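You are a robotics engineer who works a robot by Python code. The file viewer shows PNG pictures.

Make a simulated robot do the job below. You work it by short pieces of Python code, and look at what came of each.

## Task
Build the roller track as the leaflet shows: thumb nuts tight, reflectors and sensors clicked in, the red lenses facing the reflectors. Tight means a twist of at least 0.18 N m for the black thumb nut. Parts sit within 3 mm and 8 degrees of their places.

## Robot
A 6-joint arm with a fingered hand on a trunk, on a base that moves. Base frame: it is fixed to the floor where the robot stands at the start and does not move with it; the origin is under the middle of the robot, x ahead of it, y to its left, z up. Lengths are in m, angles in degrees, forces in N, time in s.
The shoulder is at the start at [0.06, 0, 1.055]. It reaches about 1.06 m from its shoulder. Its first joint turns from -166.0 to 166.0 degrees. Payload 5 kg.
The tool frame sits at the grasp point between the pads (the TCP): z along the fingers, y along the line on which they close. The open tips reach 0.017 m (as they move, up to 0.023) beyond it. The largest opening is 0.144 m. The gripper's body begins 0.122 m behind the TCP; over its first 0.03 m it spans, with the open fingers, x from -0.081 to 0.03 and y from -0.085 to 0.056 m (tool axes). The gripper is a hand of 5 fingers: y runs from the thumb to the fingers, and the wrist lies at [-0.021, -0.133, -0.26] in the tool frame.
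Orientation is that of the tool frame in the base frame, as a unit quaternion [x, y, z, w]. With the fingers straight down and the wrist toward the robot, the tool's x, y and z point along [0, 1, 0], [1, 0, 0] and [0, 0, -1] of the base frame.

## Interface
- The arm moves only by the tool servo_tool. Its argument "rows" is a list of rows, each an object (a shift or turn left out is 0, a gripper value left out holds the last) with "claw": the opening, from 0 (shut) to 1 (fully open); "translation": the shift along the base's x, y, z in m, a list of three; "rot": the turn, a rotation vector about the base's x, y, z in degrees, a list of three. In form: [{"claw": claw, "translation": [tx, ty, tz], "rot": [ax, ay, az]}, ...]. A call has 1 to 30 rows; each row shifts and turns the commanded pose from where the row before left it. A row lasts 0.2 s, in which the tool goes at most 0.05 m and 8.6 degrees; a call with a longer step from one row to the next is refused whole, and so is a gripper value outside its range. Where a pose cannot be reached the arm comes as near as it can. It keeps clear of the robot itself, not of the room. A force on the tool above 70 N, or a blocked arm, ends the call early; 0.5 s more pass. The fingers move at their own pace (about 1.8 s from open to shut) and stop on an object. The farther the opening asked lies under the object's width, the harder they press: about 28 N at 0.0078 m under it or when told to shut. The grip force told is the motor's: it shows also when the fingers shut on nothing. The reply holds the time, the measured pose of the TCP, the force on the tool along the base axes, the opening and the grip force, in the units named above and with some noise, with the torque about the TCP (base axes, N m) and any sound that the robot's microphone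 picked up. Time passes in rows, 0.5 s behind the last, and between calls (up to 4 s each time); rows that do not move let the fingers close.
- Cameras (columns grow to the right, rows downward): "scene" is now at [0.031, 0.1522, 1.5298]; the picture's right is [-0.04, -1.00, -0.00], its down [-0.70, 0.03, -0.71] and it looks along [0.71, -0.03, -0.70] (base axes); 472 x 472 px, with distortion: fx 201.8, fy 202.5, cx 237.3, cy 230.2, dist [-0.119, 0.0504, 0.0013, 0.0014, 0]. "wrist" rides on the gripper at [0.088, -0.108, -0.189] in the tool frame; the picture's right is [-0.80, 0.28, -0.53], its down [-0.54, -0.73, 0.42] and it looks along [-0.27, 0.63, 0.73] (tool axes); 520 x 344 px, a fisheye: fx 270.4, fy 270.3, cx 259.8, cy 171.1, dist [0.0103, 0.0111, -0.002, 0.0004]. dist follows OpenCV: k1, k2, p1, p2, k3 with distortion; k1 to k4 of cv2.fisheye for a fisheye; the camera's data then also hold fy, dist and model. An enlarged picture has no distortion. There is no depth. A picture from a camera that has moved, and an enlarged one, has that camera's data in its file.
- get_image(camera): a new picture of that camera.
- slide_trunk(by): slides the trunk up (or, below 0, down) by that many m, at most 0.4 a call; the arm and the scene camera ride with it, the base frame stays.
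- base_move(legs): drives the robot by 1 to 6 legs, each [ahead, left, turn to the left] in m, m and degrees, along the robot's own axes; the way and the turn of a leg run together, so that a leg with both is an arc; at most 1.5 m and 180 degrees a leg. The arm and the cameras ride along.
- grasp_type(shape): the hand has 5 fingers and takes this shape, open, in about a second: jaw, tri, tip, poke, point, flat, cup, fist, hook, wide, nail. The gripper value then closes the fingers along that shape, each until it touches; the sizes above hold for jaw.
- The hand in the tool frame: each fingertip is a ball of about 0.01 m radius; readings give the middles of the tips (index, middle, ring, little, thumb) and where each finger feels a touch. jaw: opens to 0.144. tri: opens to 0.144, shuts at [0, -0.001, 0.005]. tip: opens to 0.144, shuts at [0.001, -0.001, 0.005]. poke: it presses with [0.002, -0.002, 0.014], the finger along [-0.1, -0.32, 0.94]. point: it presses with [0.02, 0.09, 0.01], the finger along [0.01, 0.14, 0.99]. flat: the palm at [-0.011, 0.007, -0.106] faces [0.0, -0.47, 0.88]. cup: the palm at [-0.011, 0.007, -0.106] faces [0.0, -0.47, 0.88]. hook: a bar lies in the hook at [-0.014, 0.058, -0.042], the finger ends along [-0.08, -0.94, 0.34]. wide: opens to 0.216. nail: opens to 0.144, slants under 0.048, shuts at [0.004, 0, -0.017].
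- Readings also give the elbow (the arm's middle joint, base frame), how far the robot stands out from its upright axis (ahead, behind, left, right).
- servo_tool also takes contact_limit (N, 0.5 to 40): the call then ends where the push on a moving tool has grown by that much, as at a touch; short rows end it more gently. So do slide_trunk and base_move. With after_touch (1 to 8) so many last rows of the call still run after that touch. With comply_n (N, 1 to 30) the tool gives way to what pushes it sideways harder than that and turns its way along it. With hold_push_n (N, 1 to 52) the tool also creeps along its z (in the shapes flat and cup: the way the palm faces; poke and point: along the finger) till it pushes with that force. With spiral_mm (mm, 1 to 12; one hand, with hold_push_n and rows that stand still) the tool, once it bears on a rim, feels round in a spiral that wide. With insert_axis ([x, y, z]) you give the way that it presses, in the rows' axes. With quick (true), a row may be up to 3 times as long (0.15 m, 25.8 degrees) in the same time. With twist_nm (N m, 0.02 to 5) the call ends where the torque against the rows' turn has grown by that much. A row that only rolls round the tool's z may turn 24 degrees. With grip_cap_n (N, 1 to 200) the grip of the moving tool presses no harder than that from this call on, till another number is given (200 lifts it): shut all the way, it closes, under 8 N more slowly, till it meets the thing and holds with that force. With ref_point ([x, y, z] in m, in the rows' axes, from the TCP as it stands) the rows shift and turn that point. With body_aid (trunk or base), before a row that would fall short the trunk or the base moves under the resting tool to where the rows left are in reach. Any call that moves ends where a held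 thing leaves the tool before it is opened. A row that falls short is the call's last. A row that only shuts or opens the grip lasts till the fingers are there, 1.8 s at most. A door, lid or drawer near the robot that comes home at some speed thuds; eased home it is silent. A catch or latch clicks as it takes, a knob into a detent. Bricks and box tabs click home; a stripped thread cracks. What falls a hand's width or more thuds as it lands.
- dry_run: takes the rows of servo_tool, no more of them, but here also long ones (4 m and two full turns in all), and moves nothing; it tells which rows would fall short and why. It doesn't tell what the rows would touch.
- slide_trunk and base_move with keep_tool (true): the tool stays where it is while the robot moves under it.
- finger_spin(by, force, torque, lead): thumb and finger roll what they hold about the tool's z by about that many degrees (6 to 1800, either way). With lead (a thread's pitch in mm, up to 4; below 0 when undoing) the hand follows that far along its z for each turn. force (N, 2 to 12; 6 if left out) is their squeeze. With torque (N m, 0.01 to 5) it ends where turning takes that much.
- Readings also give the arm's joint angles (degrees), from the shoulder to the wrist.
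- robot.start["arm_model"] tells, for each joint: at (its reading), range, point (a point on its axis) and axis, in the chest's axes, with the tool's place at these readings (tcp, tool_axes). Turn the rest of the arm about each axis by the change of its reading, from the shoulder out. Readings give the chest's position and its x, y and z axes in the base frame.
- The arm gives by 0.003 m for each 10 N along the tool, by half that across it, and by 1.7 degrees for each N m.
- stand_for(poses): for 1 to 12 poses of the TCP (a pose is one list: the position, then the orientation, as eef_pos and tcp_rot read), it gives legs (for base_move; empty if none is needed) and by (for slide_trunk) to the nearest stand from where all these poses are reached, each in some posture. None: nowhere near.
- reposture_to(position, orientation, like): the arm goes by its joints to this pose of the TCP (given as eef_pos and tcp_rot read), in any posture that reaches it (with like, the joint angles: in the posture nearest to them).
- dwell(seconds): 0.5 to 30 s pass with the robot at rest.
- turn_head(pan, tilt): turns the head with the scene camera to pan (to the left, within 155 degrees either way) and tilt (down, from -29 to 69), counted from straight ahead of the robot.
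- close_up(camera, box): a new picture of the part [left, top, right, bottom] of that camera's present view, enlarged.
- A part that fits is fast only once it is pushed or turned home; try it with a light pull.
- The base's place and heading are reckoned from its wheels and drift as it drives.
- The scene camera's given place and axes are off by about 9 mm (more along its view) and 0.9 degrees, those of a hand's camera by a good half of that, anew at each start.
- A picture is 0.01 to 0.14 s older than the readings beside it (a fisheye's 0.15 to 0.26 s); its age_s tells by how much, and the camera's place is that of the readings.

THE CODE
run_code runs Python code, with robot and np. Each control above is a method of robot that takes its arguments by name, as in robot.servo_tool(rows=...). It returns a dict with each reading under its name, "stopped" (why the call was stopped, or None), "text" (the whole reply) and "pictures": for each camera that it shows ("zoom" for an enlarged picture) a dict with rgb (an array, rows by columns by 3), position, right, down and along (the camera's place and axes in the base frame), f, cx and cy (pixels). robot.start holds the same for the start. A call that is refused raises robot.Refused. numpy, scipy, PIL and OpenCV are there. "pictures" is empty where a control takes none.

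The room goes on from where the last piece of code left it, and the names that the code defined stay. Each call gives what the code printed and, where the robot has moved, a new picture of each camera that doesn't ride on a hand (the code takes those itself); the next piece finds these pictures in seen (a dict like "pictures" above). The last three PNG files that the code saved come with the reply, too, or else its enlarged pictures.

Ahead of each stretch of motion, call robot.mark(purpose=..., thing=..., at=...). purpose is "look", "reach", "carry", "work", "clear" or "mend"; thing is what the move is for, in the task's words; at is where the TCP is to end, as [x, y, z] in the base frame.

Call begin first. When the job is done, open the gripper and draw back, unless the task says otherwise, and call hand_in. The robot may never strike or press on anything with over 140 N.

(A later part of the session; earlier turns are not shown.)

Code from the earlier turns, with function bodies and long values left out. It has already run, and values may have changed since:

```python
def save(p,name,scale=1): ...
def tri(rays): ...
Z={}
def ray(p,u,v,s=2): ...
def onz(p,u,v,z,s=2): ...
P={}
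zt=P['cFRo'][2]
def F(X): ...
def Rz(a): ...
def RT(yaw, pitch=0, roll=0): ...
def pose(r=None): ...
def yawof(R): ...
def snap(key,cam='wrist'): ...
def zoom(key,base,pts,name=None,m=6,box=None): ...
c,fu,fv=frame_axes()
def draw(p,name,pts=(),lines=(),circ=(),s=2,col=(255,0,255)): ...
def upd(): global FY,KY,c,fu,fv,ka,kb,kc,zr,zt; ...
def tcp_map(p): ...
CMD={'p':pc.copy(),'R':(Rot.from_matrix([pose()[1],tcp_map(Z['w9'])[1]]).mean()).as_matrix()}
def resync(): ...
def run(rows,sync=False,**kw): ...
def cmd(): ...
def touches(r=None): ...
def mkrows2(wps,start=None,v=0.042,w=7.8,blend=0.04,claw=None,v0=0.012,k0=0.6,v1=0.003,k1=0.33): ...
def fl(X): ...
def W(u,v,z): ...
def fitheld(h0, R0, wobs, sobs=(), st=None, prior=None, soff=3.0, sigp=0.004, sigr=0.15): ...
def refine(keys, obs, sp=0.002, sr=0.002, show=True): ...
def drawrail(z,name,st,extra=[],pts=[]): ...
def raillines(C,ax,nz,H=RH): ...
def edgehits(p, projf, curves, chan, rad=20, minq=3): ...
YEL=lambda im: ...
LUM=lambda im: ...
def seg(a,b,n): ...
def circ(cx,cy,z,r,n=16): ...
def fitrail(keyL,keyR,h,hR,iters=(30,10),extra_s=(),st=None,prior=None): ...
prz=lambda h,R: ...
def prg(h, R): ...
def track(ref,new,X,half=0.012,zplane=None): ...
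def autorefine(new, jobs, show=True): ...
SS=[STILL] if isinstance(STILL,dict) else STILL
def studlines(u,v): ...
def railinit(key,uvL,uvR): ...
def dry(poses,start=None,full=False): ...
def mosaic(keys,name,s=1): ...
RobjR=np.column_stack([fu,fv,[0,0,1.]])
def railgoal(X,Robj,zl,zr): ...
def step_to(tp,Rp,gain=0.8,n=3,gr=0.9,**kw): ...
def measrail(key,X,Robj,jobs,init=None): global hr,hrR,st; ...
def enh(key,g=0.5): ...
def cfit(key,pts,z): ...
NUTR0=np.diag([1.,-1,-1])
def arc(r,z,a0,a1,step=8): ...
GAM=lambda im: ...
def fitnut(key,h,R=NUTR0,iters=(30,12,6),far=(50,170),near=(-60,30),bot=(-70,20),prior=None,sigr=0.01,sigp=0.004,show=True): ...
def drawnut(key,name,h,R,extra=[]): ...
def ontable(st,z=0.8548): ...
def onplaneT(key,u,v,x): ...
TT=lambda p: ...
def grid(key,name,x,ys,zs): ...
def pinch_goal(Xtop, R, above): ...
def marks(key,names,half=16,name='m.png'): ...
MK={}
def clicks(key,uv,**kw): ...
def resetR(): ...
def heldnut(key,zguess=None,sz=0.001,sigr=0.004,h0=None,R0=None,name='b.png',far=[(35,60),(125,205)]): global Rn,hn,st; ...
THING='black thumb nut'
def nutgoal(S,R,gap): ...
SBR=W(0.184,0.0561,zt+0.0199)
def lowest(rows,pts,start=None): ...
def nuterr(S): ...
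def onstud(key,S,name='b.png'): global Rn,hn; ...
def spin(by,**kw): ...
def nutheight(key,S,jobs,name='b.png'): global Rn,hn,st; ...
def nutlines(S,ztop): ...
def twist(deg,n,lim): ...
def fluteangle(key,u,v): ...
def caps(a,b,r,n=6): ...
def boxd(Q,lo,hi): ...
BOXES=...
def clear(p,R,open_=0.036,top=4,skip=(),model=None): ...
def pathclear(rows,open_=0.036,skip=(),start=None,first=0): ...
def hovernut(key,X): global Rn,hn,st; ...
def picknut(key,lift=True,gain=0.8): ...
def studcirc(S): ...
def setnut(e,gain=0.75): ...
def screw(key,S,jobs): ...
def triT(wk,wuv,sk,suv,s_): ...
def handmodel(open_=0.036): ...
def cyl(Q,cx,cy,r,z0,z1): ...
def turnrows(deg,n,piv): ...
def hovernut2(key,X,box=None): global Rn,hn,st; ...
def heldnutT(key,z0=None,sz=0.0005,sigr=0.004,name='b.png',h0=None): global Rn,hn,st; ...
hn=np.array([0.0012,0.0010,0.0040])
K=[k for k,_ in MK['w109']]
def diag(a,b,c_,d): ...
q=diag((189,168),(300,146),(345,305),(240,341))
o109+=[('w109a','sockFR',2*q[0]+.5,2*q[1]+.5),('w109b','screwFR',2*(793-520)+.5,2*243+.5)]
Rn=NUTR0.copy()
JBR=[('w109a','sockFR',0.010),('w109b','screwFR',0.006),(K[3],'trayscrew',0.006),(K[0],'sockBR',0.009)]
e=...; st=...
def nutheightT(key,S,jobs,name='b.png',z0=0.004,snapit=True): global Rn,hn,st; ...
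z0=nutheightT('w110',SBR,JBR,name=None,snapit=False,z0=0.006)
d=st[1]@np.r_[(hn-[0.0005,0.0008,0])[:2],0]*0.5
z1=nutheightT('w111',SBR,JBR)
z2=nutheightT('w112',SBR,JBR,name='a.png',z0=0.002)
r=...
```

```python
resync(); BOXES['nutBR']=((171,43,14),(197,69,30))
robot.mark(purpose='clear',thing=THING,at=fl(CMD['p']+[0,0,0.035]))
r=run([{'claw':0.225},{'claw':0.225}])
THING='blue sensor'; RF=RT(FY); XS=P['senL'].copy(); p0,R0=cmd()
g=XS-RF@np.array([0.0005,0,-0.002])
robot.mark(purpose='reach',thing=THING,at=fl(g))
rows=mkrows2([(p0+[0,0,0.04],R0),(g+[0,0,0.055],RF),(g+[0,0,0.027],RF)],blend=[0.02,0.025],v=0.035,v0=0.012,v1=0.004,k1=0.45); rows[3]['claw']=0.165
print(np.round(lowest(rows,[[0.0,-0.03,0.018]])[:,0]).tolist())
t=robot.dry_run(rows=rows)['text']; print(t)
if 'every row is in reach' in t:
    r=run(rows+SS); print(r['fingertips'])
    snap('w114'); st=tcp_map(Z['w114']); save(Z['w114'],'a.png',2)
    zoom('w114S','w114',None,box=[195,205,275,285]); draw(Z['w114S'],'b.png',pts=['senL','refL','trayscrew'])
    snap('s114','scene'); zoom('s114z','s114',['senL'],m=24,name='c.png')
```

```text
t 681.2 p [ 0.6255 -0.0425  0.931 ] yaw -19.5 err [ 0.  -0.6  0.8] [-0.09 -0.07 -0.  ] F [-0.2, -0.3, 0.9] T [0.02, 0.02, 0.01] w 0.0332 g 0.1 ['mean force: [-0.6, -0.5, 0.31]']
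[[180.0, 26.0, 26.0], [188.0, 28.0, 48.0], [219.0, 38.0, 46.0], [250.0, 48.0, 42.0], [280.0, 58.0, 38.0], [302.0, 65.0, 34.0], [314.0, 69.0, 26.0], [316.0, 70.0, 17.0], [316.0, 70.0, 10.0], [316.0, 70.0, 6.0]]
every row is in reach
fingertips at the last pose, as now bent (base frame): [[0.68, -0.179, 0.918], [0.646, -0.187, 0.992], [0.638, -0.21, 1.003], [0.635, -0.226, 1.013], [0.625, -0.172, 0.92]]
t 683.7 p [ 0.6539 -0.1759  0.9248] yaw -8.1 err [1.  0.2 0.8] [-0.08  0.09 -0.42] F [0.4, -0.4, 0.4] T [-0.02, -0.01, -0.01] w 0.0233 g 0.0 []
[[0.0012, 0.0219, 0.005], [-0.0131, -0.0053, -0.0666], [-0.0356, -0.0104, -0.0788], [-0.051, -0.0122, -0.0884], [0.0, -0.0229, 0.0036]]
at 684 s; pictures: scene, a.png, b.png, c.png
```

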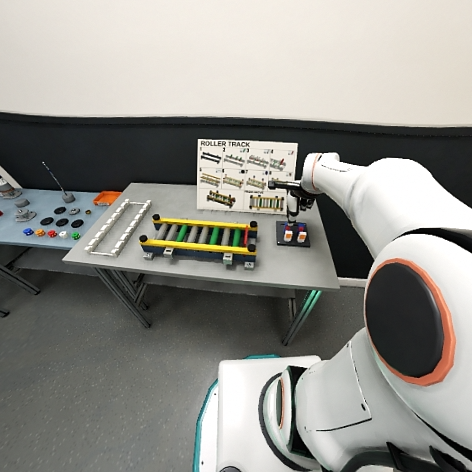

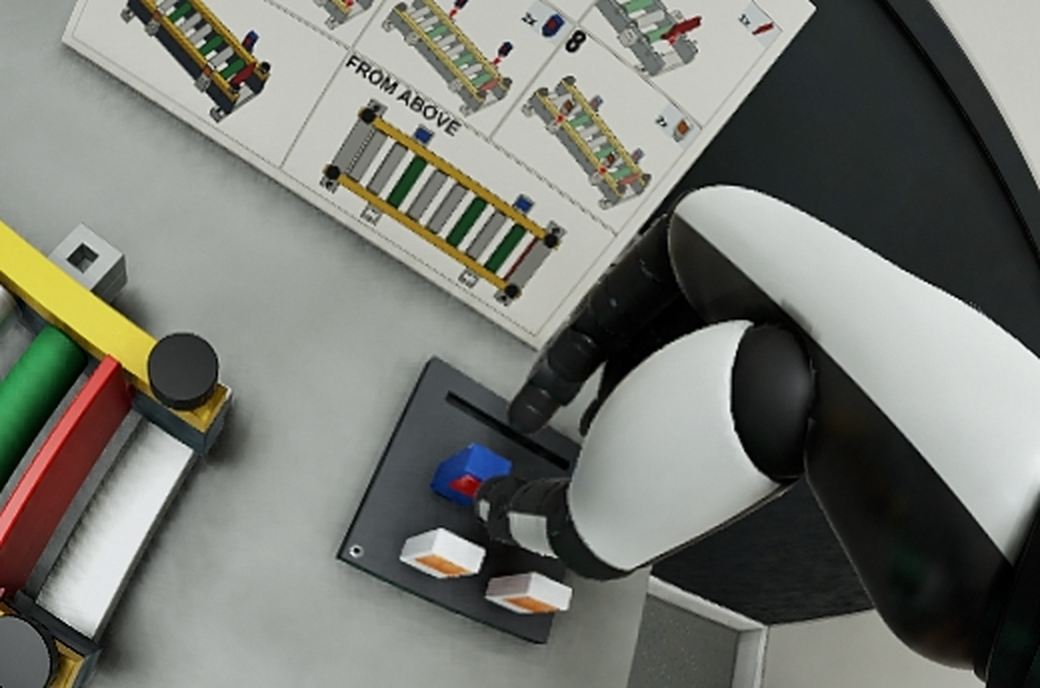

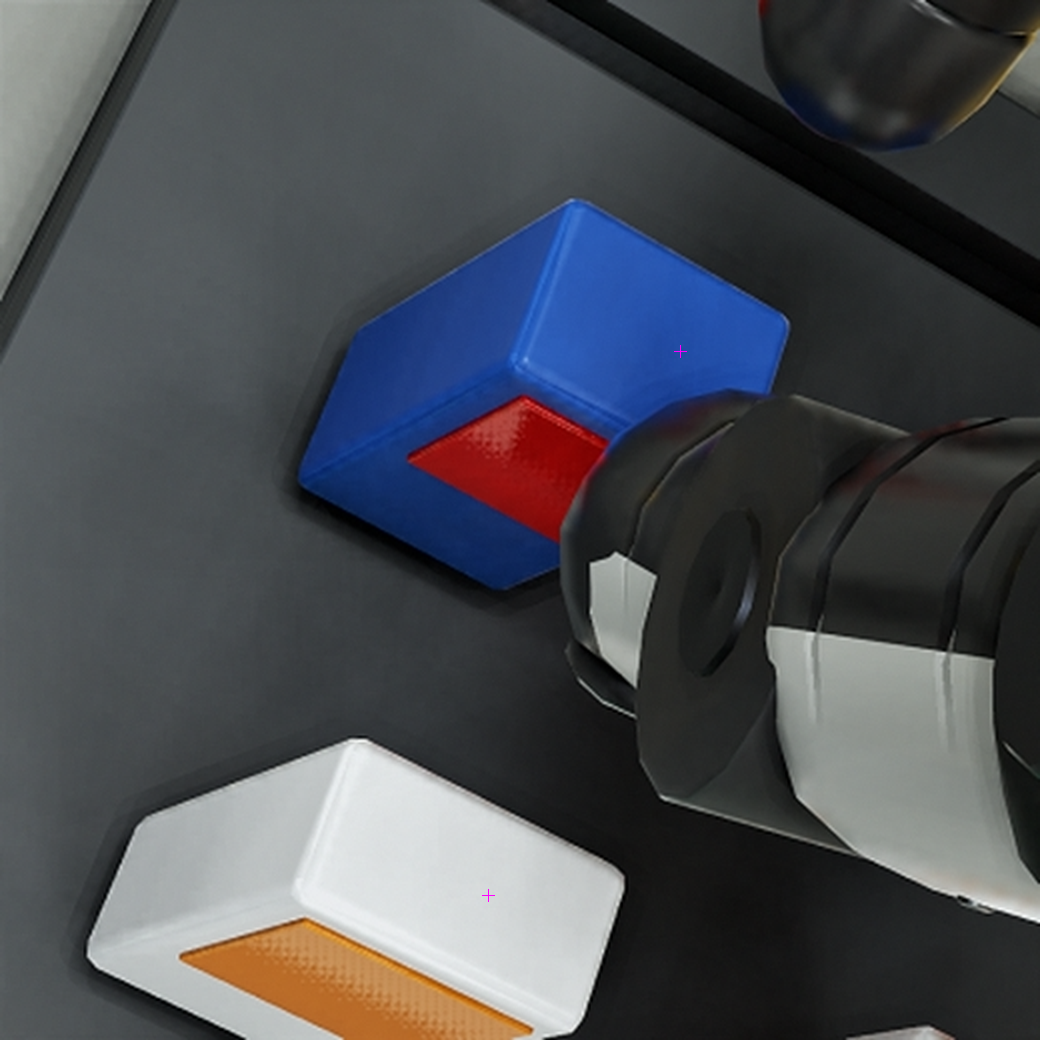

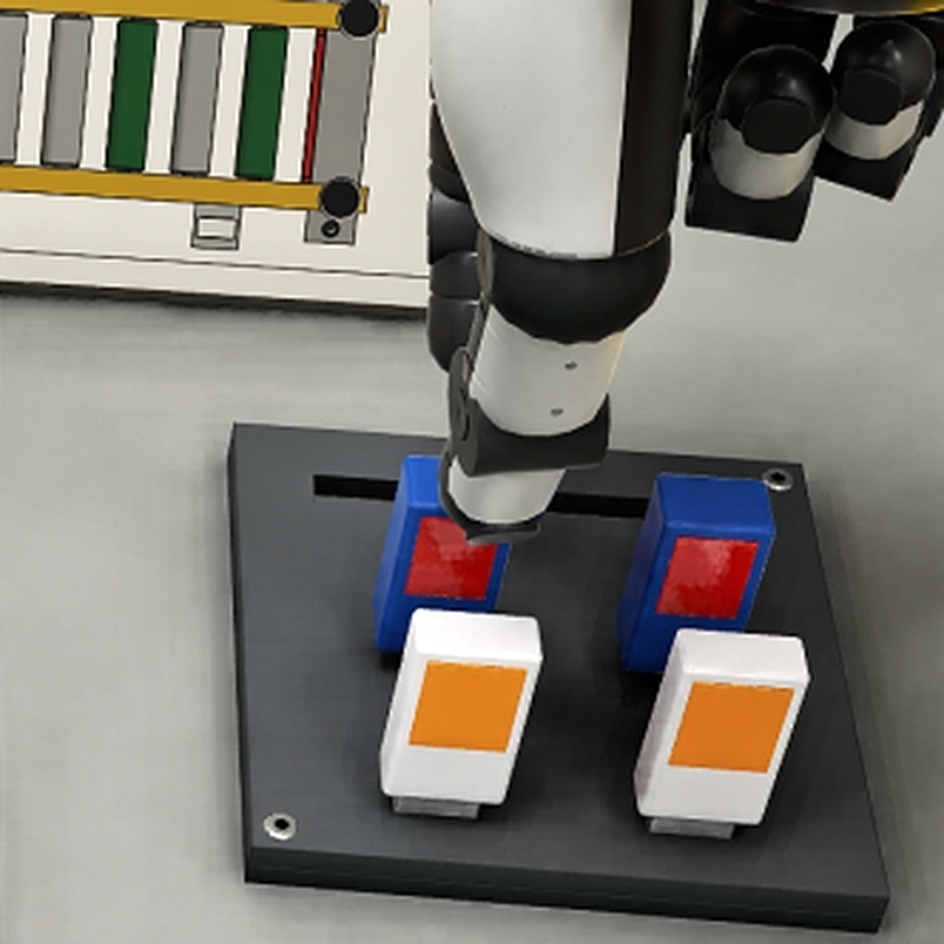

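```python
print(BOXES)
save(Z['w114'],'a.png',2); save(Z['w114S'],'b.png',2); save(Z['s114z'],'c.png',2)
```

```text
{'railB': ((-200, 48, -40), (200, 64, 14)), 'railF': ((-200, -64, -40), (200, -48, 14)), 'stop': ((159, -44, -20), (165, 44, 28)), 'tray': ((276, 39, -60), (403, 170, -48.5)), 'sockBL': ((-105, 64, -22), (-75, 94, 0.3)), 'sockBR': ((95, 64, -22), (125, 94, 0.3)), 'sockFL': ((-105, -94, -22), (-75, -64, 0.3)), 'sockFR': ((95, -94, -22), (125, -64, 0.3)), 'rollers': ((-163, -44, -19), (143, 44, 7.3)), 'senL': ((304, 92, -50), (326, 108, -1.5)), 'senR': ((354, 92, -50), (376, 108, -1.5)), 'refL': ((303, 51, -50), (327, 63, -1.5)), 'refR': ((353, 51, -50), (377, 63, -1.5)), 'nutFL': ((-197, -69, 14), (-171, -43, 30)), 'nutBL': ((-197, 43, 14), (-171, 69, 30)), 'nutFR': ((171, -69, 14), (197, -43, 30)), 'nutBR': ((171, 43, 14), (197, 69, 30))}
at 684 s; pictures: a.png, b.png, c.png
```

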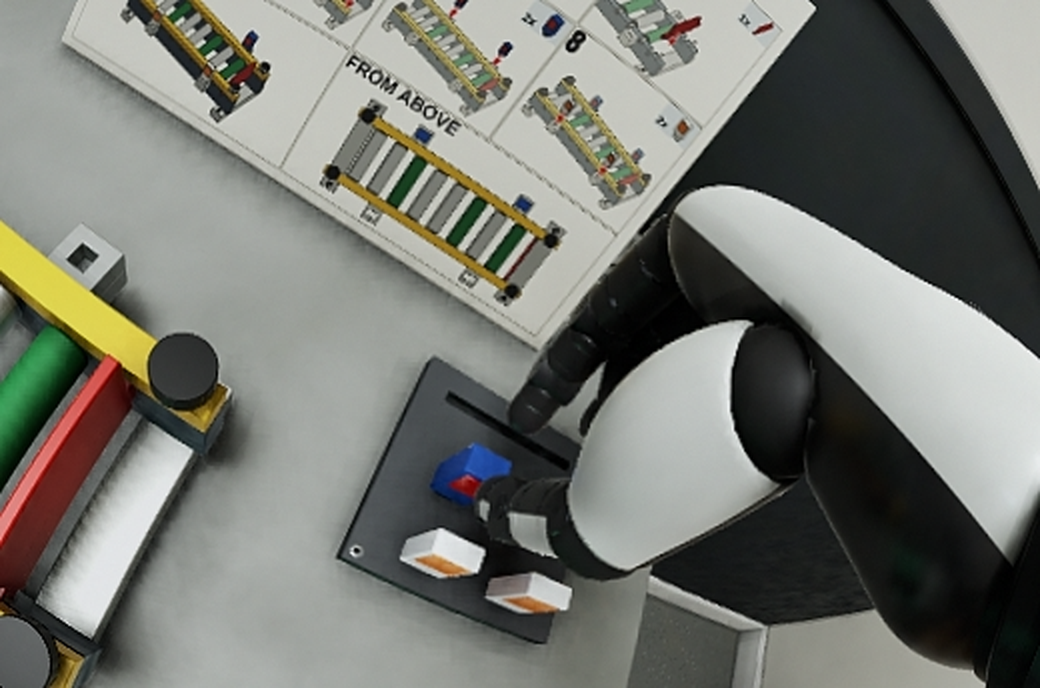

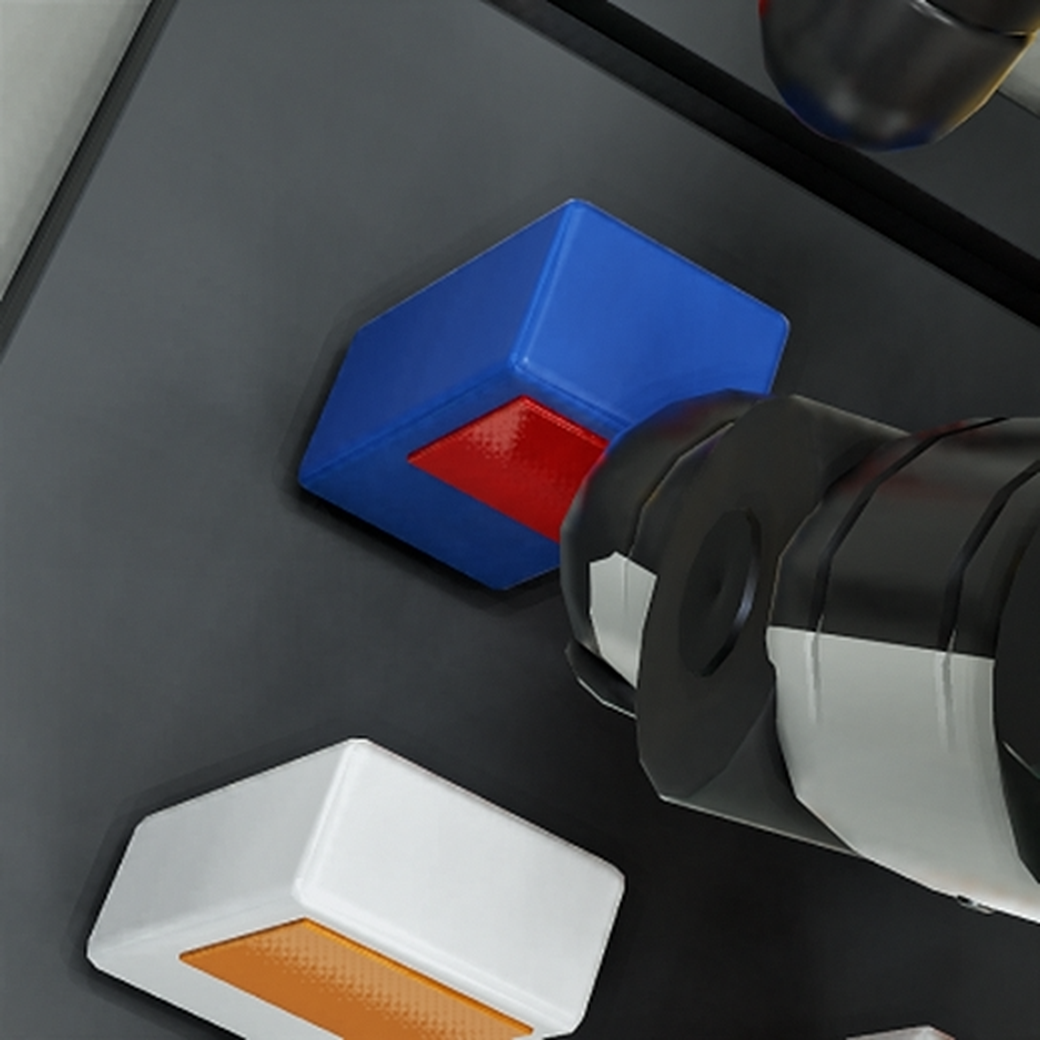

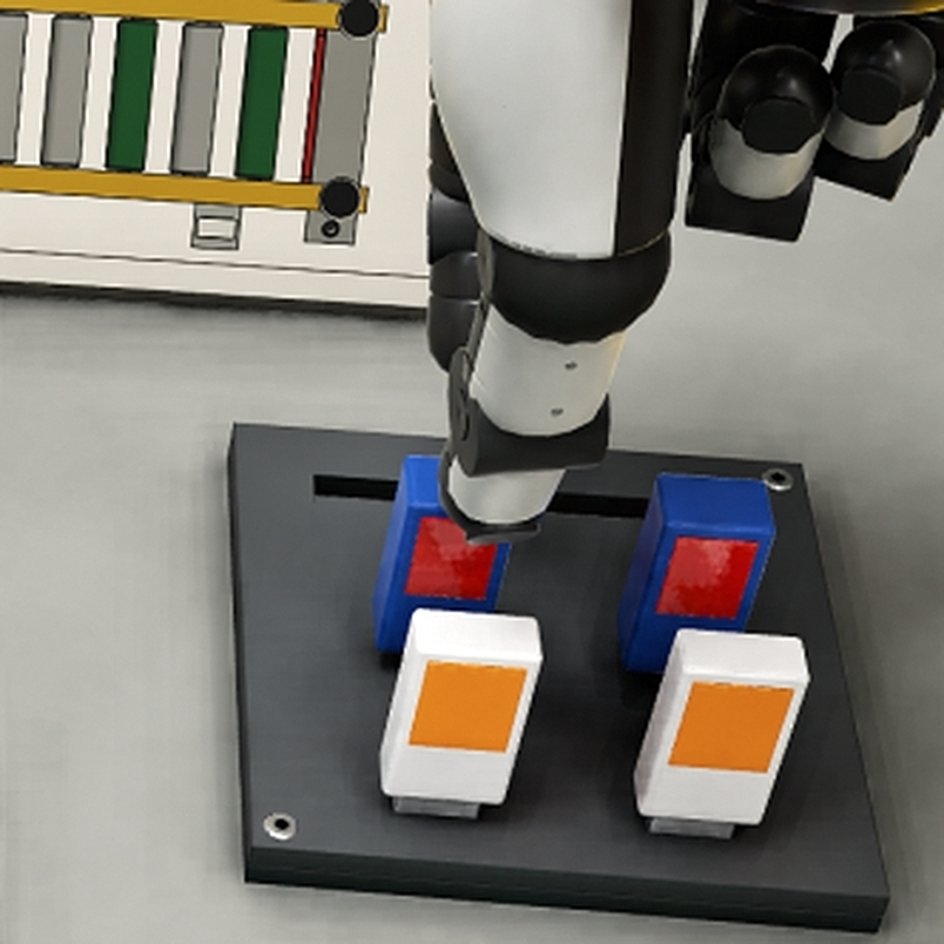

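```python
print([k for k in P])
marks('w114',['trayscrew','sockBR','kBRo','cBRi'])
print(F(tcp_map(Z['w114'])[0]))
```

```text
['cBLi', 'cBLo', 'cBRi', 'cBRo', 'cFRi', 'cFRo', 'footR', 'kBLo', 'kBRi', 'kBRo', 'kFLi', 'kFLo', 'kFRi', 'kFRo', 'kFRob', 'nutA', 'nutB', 'nutC', 'nutD', 'r1holeL', 'r1holeR', 'r2holeF', 'r2holeN', 'redTL', 'redTR', 'screwFL', 'screwFR', 'sockBL', 'sockBR', 'sockFL', 'sockFR', 'studBL', 'studBR', 'studFL', 'studFR', 'trayFL', 'trayFR', 'trayscrew', 'cFLi', 'cFLo', 'refL', 'refR', 'senL', 'senR', 'trayscrewB']
0 trayscrew [266.3 255.2]
1 sockBR [280.6 276.9]
out kBRo
2 cBRi [276.2 254.8]
[314.2936 101.1955  23.1841]
at 684 s; pictures: m.png
```

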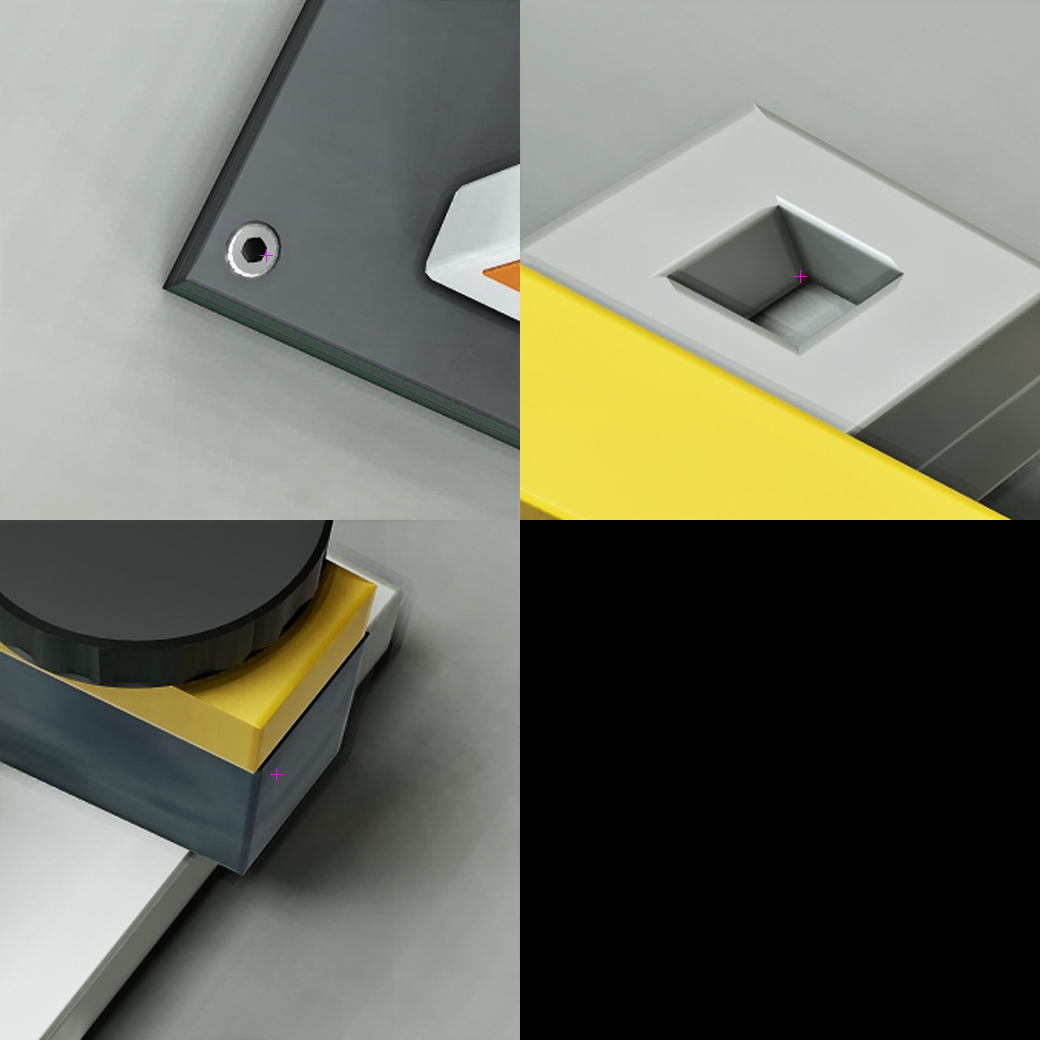

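```python
st=clicks('w114',[(253,249),(788,275),(256,772)])
print(F(st[0]), yawof(st[1])-FY)
p=Z['w114S']
for nm,(u,v) in dict(tbl=(573,197),tbr=(793,319),tfl=(517,363)).items(): print(nm,F(onz(p,u,v,0.899)))
for nm,(u,v) in dict(bfl=(297,484),bfr=(503,592),bbl=(360,327)).items(): print(nm,F(onz(p,u,v,0.8556)))
for nm,(u,v) in dict(rbl=(352,736),rbr=(628,878),rfl=(296,888)).items(): print(nm,F(onz(p,u,v,0.899)))
k=MK['w114'][1][0]
for (u,v) in [(665,276),(777,198),(904,274),(800,356),(668,277),(778,205),(897,275),(800,348)]: print(F(onz(Z[k],(u-520)*2,v*2,zt)))
```

```text
adj [0.17 0.24 0.09] [ 0.6 -2.4  1.8] res [-2.2  2.2 -1.8  1.2  3.6 -2.9]
[315.97   101.4475  24.3099] -0.44006901746902827
tbl [304.1951 107.5569  -1.4571]
tbr [325.5414 107.9957  -1.4571]
tfl [304.784   93.0742  -1.4571]
bfl [305.4183  93.5746 -44.8571]
bfr [326.7349  93.7477 -44.8571]
bbl [305.1617 108.8845 -44.8571]
rbl [303.2409  62.7719  -1.4571]
rbr [326.7754  62.7312  -1.4571]
rfl [303.4332  52.0909  -1.4571]
[104.428   73.5002   0.    ]
[103.9448  84.8109   0.    ]
[115.3365  84.2651   0.    ]
[116.0299  72.8269   0.    ]
[104.6283  73.547    0.    ]
[104.4915  84.2671   0.    ]
[115.0661  83.8524   0.    ]
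[115.4863  73.4701   0.    ]
at 684 s; pictures: none, as the robot has not moved
```

```python
RF=RT(FY)
g=W(0.3158,0.1005,zt-0.003)
d=g-st[0]; d[:2]*=0.8
Rn=Rz(0.4)@CMD['R']
robot.mark(purpose='reach',thing=THING,at=fl(g))
rows=mkrows2([(CMD['p']+d,Rn)],v=0.005,v0=0.004,v1=0.002)
print(len(rows),d*1000)
r=run(rows,contact_limit=4)
print(r['text'] if isinstance(r,dict) else '')
snap('w115'); zoom('w115S','w115',None,'b.png',box=[190,185,290,285])
snap('s115','scene'); zoom('s115z','s115',[g+[0.04,0.04,0.03],g-[0.04,0.04,0.04],g+[0.04,-0.04,0.03],g-[0.04,-0.04,0.04]],'c.png')
```

```text
7 [ -0.733    0.2363 -27.3099]
t 685.4 p [ 0.6532 -0.176   0.8964] yaw -7.7 err [ 1.  -0.1 -0.2] [-0.07  0.25 -0.41] F [-0.3, -1.0, -1.2] T [0.0, 0.01, -0.03] w 0.0233 g 0.0 []
t: 685.4
eef_pos: [0.6532, -0.176, 0.8964]
tcp_rot: [0.753, 0.658, -0.002, -0.001]
contact_force: [-0.3, -1.0, -1.2]
torque: [0.0, 0.01, -0.03]
grip_width: 0.0233
grasp_force: 0.0
shape: tip
fingertips: [[0.0012, 0.0219, 0.005], [-0.0131, -0.0053, -0.0666], [-0.0356, -0.0104, -0.0788], [-0.051, -0.0122, -0.0884], [0.0, -0.0229, 0.0036]]
joint angles: [11.0, -2.7, 0.0, 118.3, -4.8, 31.9, -13.2]
elbow: [0.1376, -0.11, 1.2998]
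joints allow a turn about the tool's z of: [0.0, 0.0]
trunk travel left (down, up): [-0.354, 0.236]
robot x, y, heading: [0.0568, -0.1064, 0.7]
stands out: [0.659, 0.319, 0.319, 0.319]
chest position: [0.0556, -0.1061, 0.9434]
chest axes: [[0.9999, 0.0115, -0.0008], [-0.0115, 0.9999, -0.0002], [0.0008, 0.0002, 1.0]]
head pan, tilt: [-2.1, 44.7]
at 685 s; pictures: scene, b.png, c.png
```

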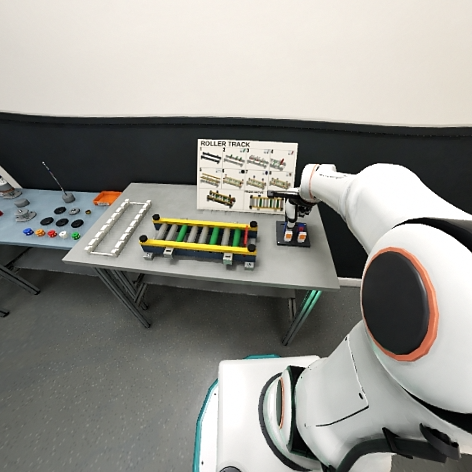

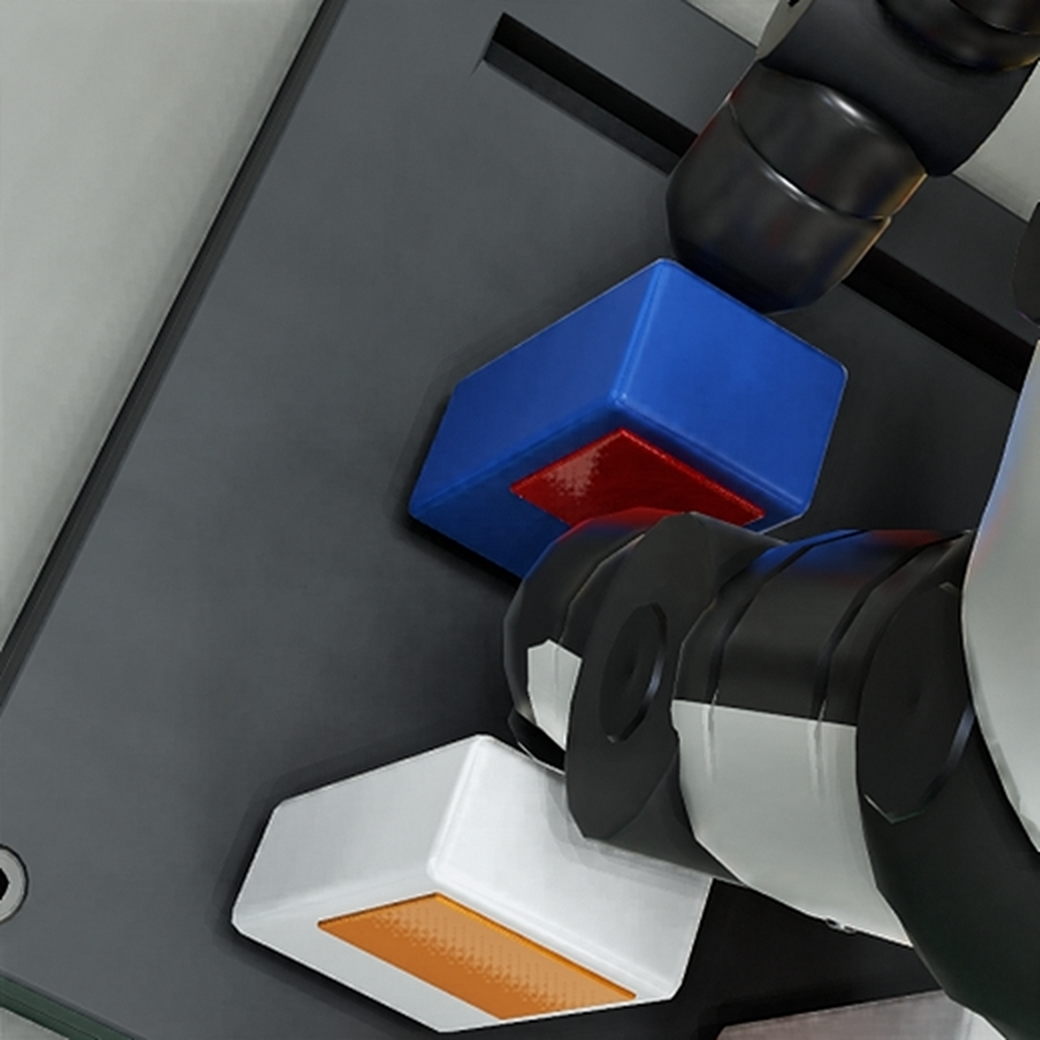

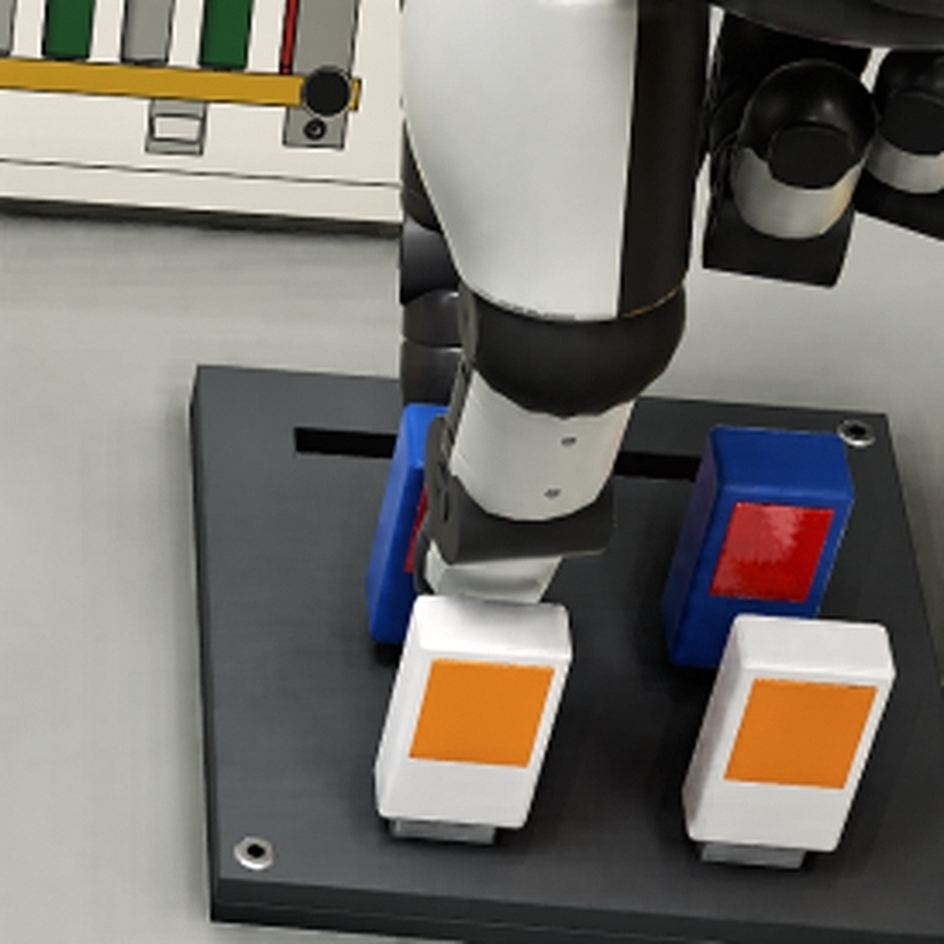

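```python
hR0=RF.T@RobjR
print(hR0)
a,b,Hs=10.7,7.7,43.5
wobs=[('w115S',(-a,b,-0.3),663,257),('w115S',(a,b,-0.3),850,372),('w115S',(-a,-b,-0.3),619,399),('w115S',(a,-b,-0.3),808,510),('w115S',(-a,-b,-Hs),407,513),('w115S',(-a,b,-Hs),455,387)]
h,hR=fitheld(np.array([0.0005,0,-0.002]),hR0,wobs,sigr=0.01)
print(h*1000)
marks('w115',['trayscrew','sockBR','cBRi'])
```

```text
[[-1. -0.  0.]
 [ 0.  1.  0.]
 [ 0.  0. -1.]]
res [ 2.5  0.  -0.4 -1.9 -0.8  0.2 -0.3  0.8 -1.1  1.2  1.  -0.7 -0.8  1.   1.9  0.2 -0.  -0.2  0.   0. ]
dx [-3.1412  4.1367  7.4328] drot [ 0.1318 -0.0139 -0.1   ] off [0. 0.] sd [0.5276 0.6559 1.1338] [0.2787 0.3003 0.3834]
[-2.6412  4.1367  5.4328]
0 trayscrew [267.6 256.9]
1 sockBR [289.4 275.6]
2 cBRi [270.9 261.8]
at 685 s; pictures: m.png
```

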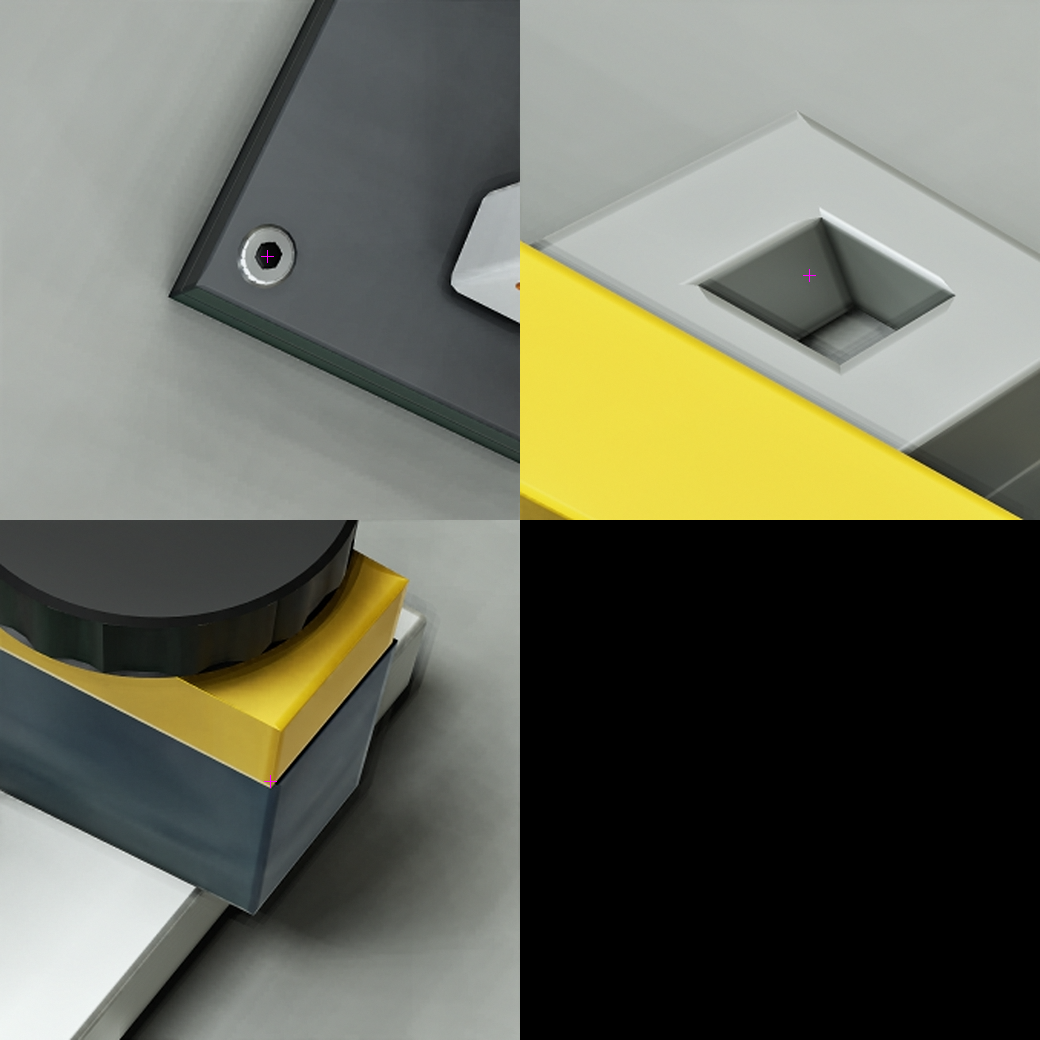

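```python
st=clicks('w115',[(268,255),(831.4,291.3),(272,787)])
print(F(st[0]), yawof(st[1])-FY)
p=Z['w115S']
for nm,(u,v) in dict(tbl=(663,257),tbr=(850,372),tfl=(619,399),tfr=(808,510)).items(): print(nm,F(onz(p,u,v,0.899)))
for nm,(u,v) in dict(bfl=(407,513),bbl=(455,387)).items(): print(nm,F(onz(p,u,v,0.8556)))
for nm,a_,b_ in [('tbl',(573,197),(663,257)),('tbr',(793,319),(850,372)),('tfl',(517,363),(619,399)),('bfl',(297,484),(407,513)),('bbl',(360,327),(455,387)),('lensTL',(525,396),(623,428)),('lensBL',(408,458),(511,488)),('rfl',(296,888),(432,866)),('rbl',(352,736),(478,733)),('orTL',(304,917),(438,893)),('orBL',(180,957),(317,924))]:
    X,e=tri([ray(Z['w114S'],*a_),ray(Z['w115S'],*b_)]); print(nm,F(X),np.round(e[0]*1000,2))
```

```text
adj [0.35 0.25 0.23] [ 0.3 -1.2  2.5] res [-3.1  2.1 -2.4  1.2  4.8 -2.7]
[315.2988 100.0788  -1.9865] 0.11952815326605215
tbl [304.1869 107.6813  -1.4571]
tbr [325.4997 107.6811  -1.4571]
tfl [304.8693  93.2273  -1.4571]
tfr [325.4427  93.326   -1.4571]
bfl [305.2323  93.7561 -44.8571]
bbl [304.8776 108.129  -44.8571]
tbl [303.7571 106.9606  -0.3065] 0.03
tbr [326.9084 109.4833  -4.3262] 0.08
tfl [304.0507  92.1306   0.5831] 0.0
bfl [304.9479  93.1699 -43.6561] 0.13
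bbl [309.1582 114.7666 -58.0777] 0.06
lensTL [306.8127  91.7796  -2.9499] 0.08
lensBL [307.3029  92.2173 -25.1065] 0.06
rfl [307.1455  54.4846 -11.2954] 0.38
rbl [307.2474  65.9742 -12.1548] 0.35
orTL [309.2058  53.4684 -13.2623] 0.41
orBL [309.1038  53.3273 -36.6838] 0.13
at 685 s; pictures: none, as the robot has not moved
```

```python
r=run([{'claw':0.0}],grip_cap_n=25)
print(touches())
snap('w116'); zoom('w116S','w116',None,'a.png',box=[190,185,290,285])
```

```text
t 686.7 p [ 0.6533 -0.176   0.8966] yaw -7.7 err [ 1.1 -0.1 -0. ] [-0.08  0.09 -0.41] F [1.0, -0.2, -0.5] T [0.0, -0.04, -0.01] w 0.013 g 25.3 ['mean force: [0.06, -0.08, -0.03]', 'touch: [[0.0013, 0.0081, 0.0053], -, -, -, [-0.0008, -0.0078, 0.0029]]']
[[0.0013, 0.0081, 0.0053], None, None, None, [-0.0008, -0.0078, 0.0029]]
at 687 s; pictures: scene, a.png
```

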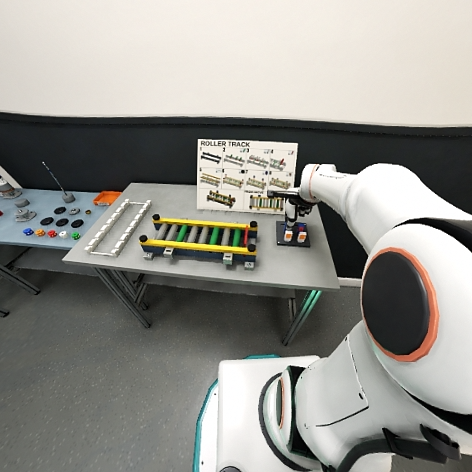

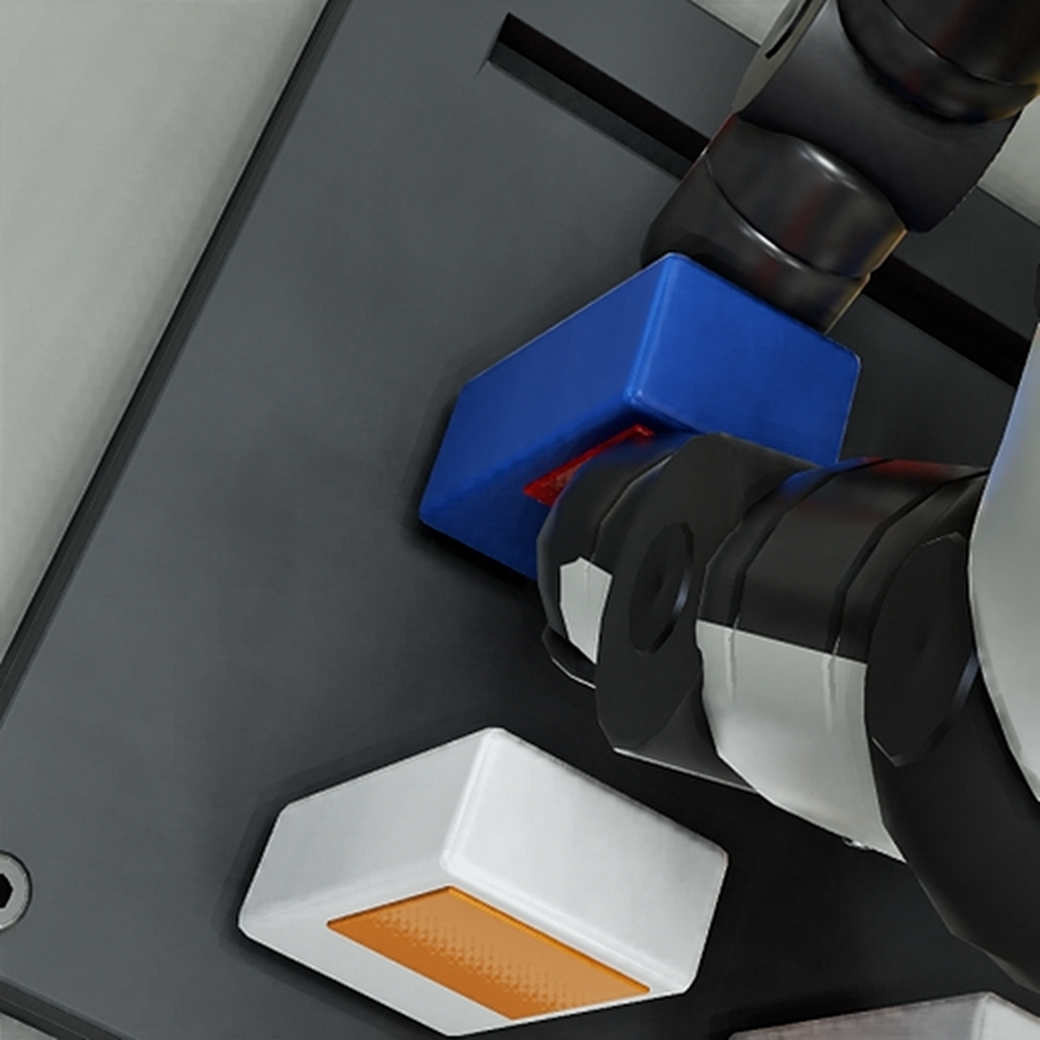

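```python
robot.mark(purpose='carry',thing=THING,at=fl(W(-0.0895,0.079,zt+0.045)))
rows=[{'translation':[0,0,z]} for z in (0.003,0.005,0.007,0.008,0.008,0.007,0.005)]
r=run(rows+SS)
print(touches())
snap('w117'); zoom('w117S','w117',None,'a.png',box=[200,195,280,275])
snap('s117','scene'); g=CMD['p']-[0,0,0.025]; zoom('s117z','s117',[g+[0.035,0.035,0.03],g-[0.035,0.035,0.04],g+[0.035,-0.035,0.03],g-[0.035,-0.035,0.04]],'c.png')
```

```text
t 688.8 p [ 0.6538 -0.1764  0.9402] yaw -7.7 err [ 1.6 -0.5  0.6] [-0.08  0.09 -0.41] F [-0.9, 0.3, -0.5] T [-0.01, 0.02, -0.01] w 0.0127 g 25.3 ['touch: [[0.001, 0.008, 0.005], -, -, -, [0.0004, -0.0073, 0.0023]]']
[[0.001, 0.008, 0.005], None, None, None, [0.0004, -0.0073, 0.0023]]
at 689 s; pictures: scene, a.png, c.png
```

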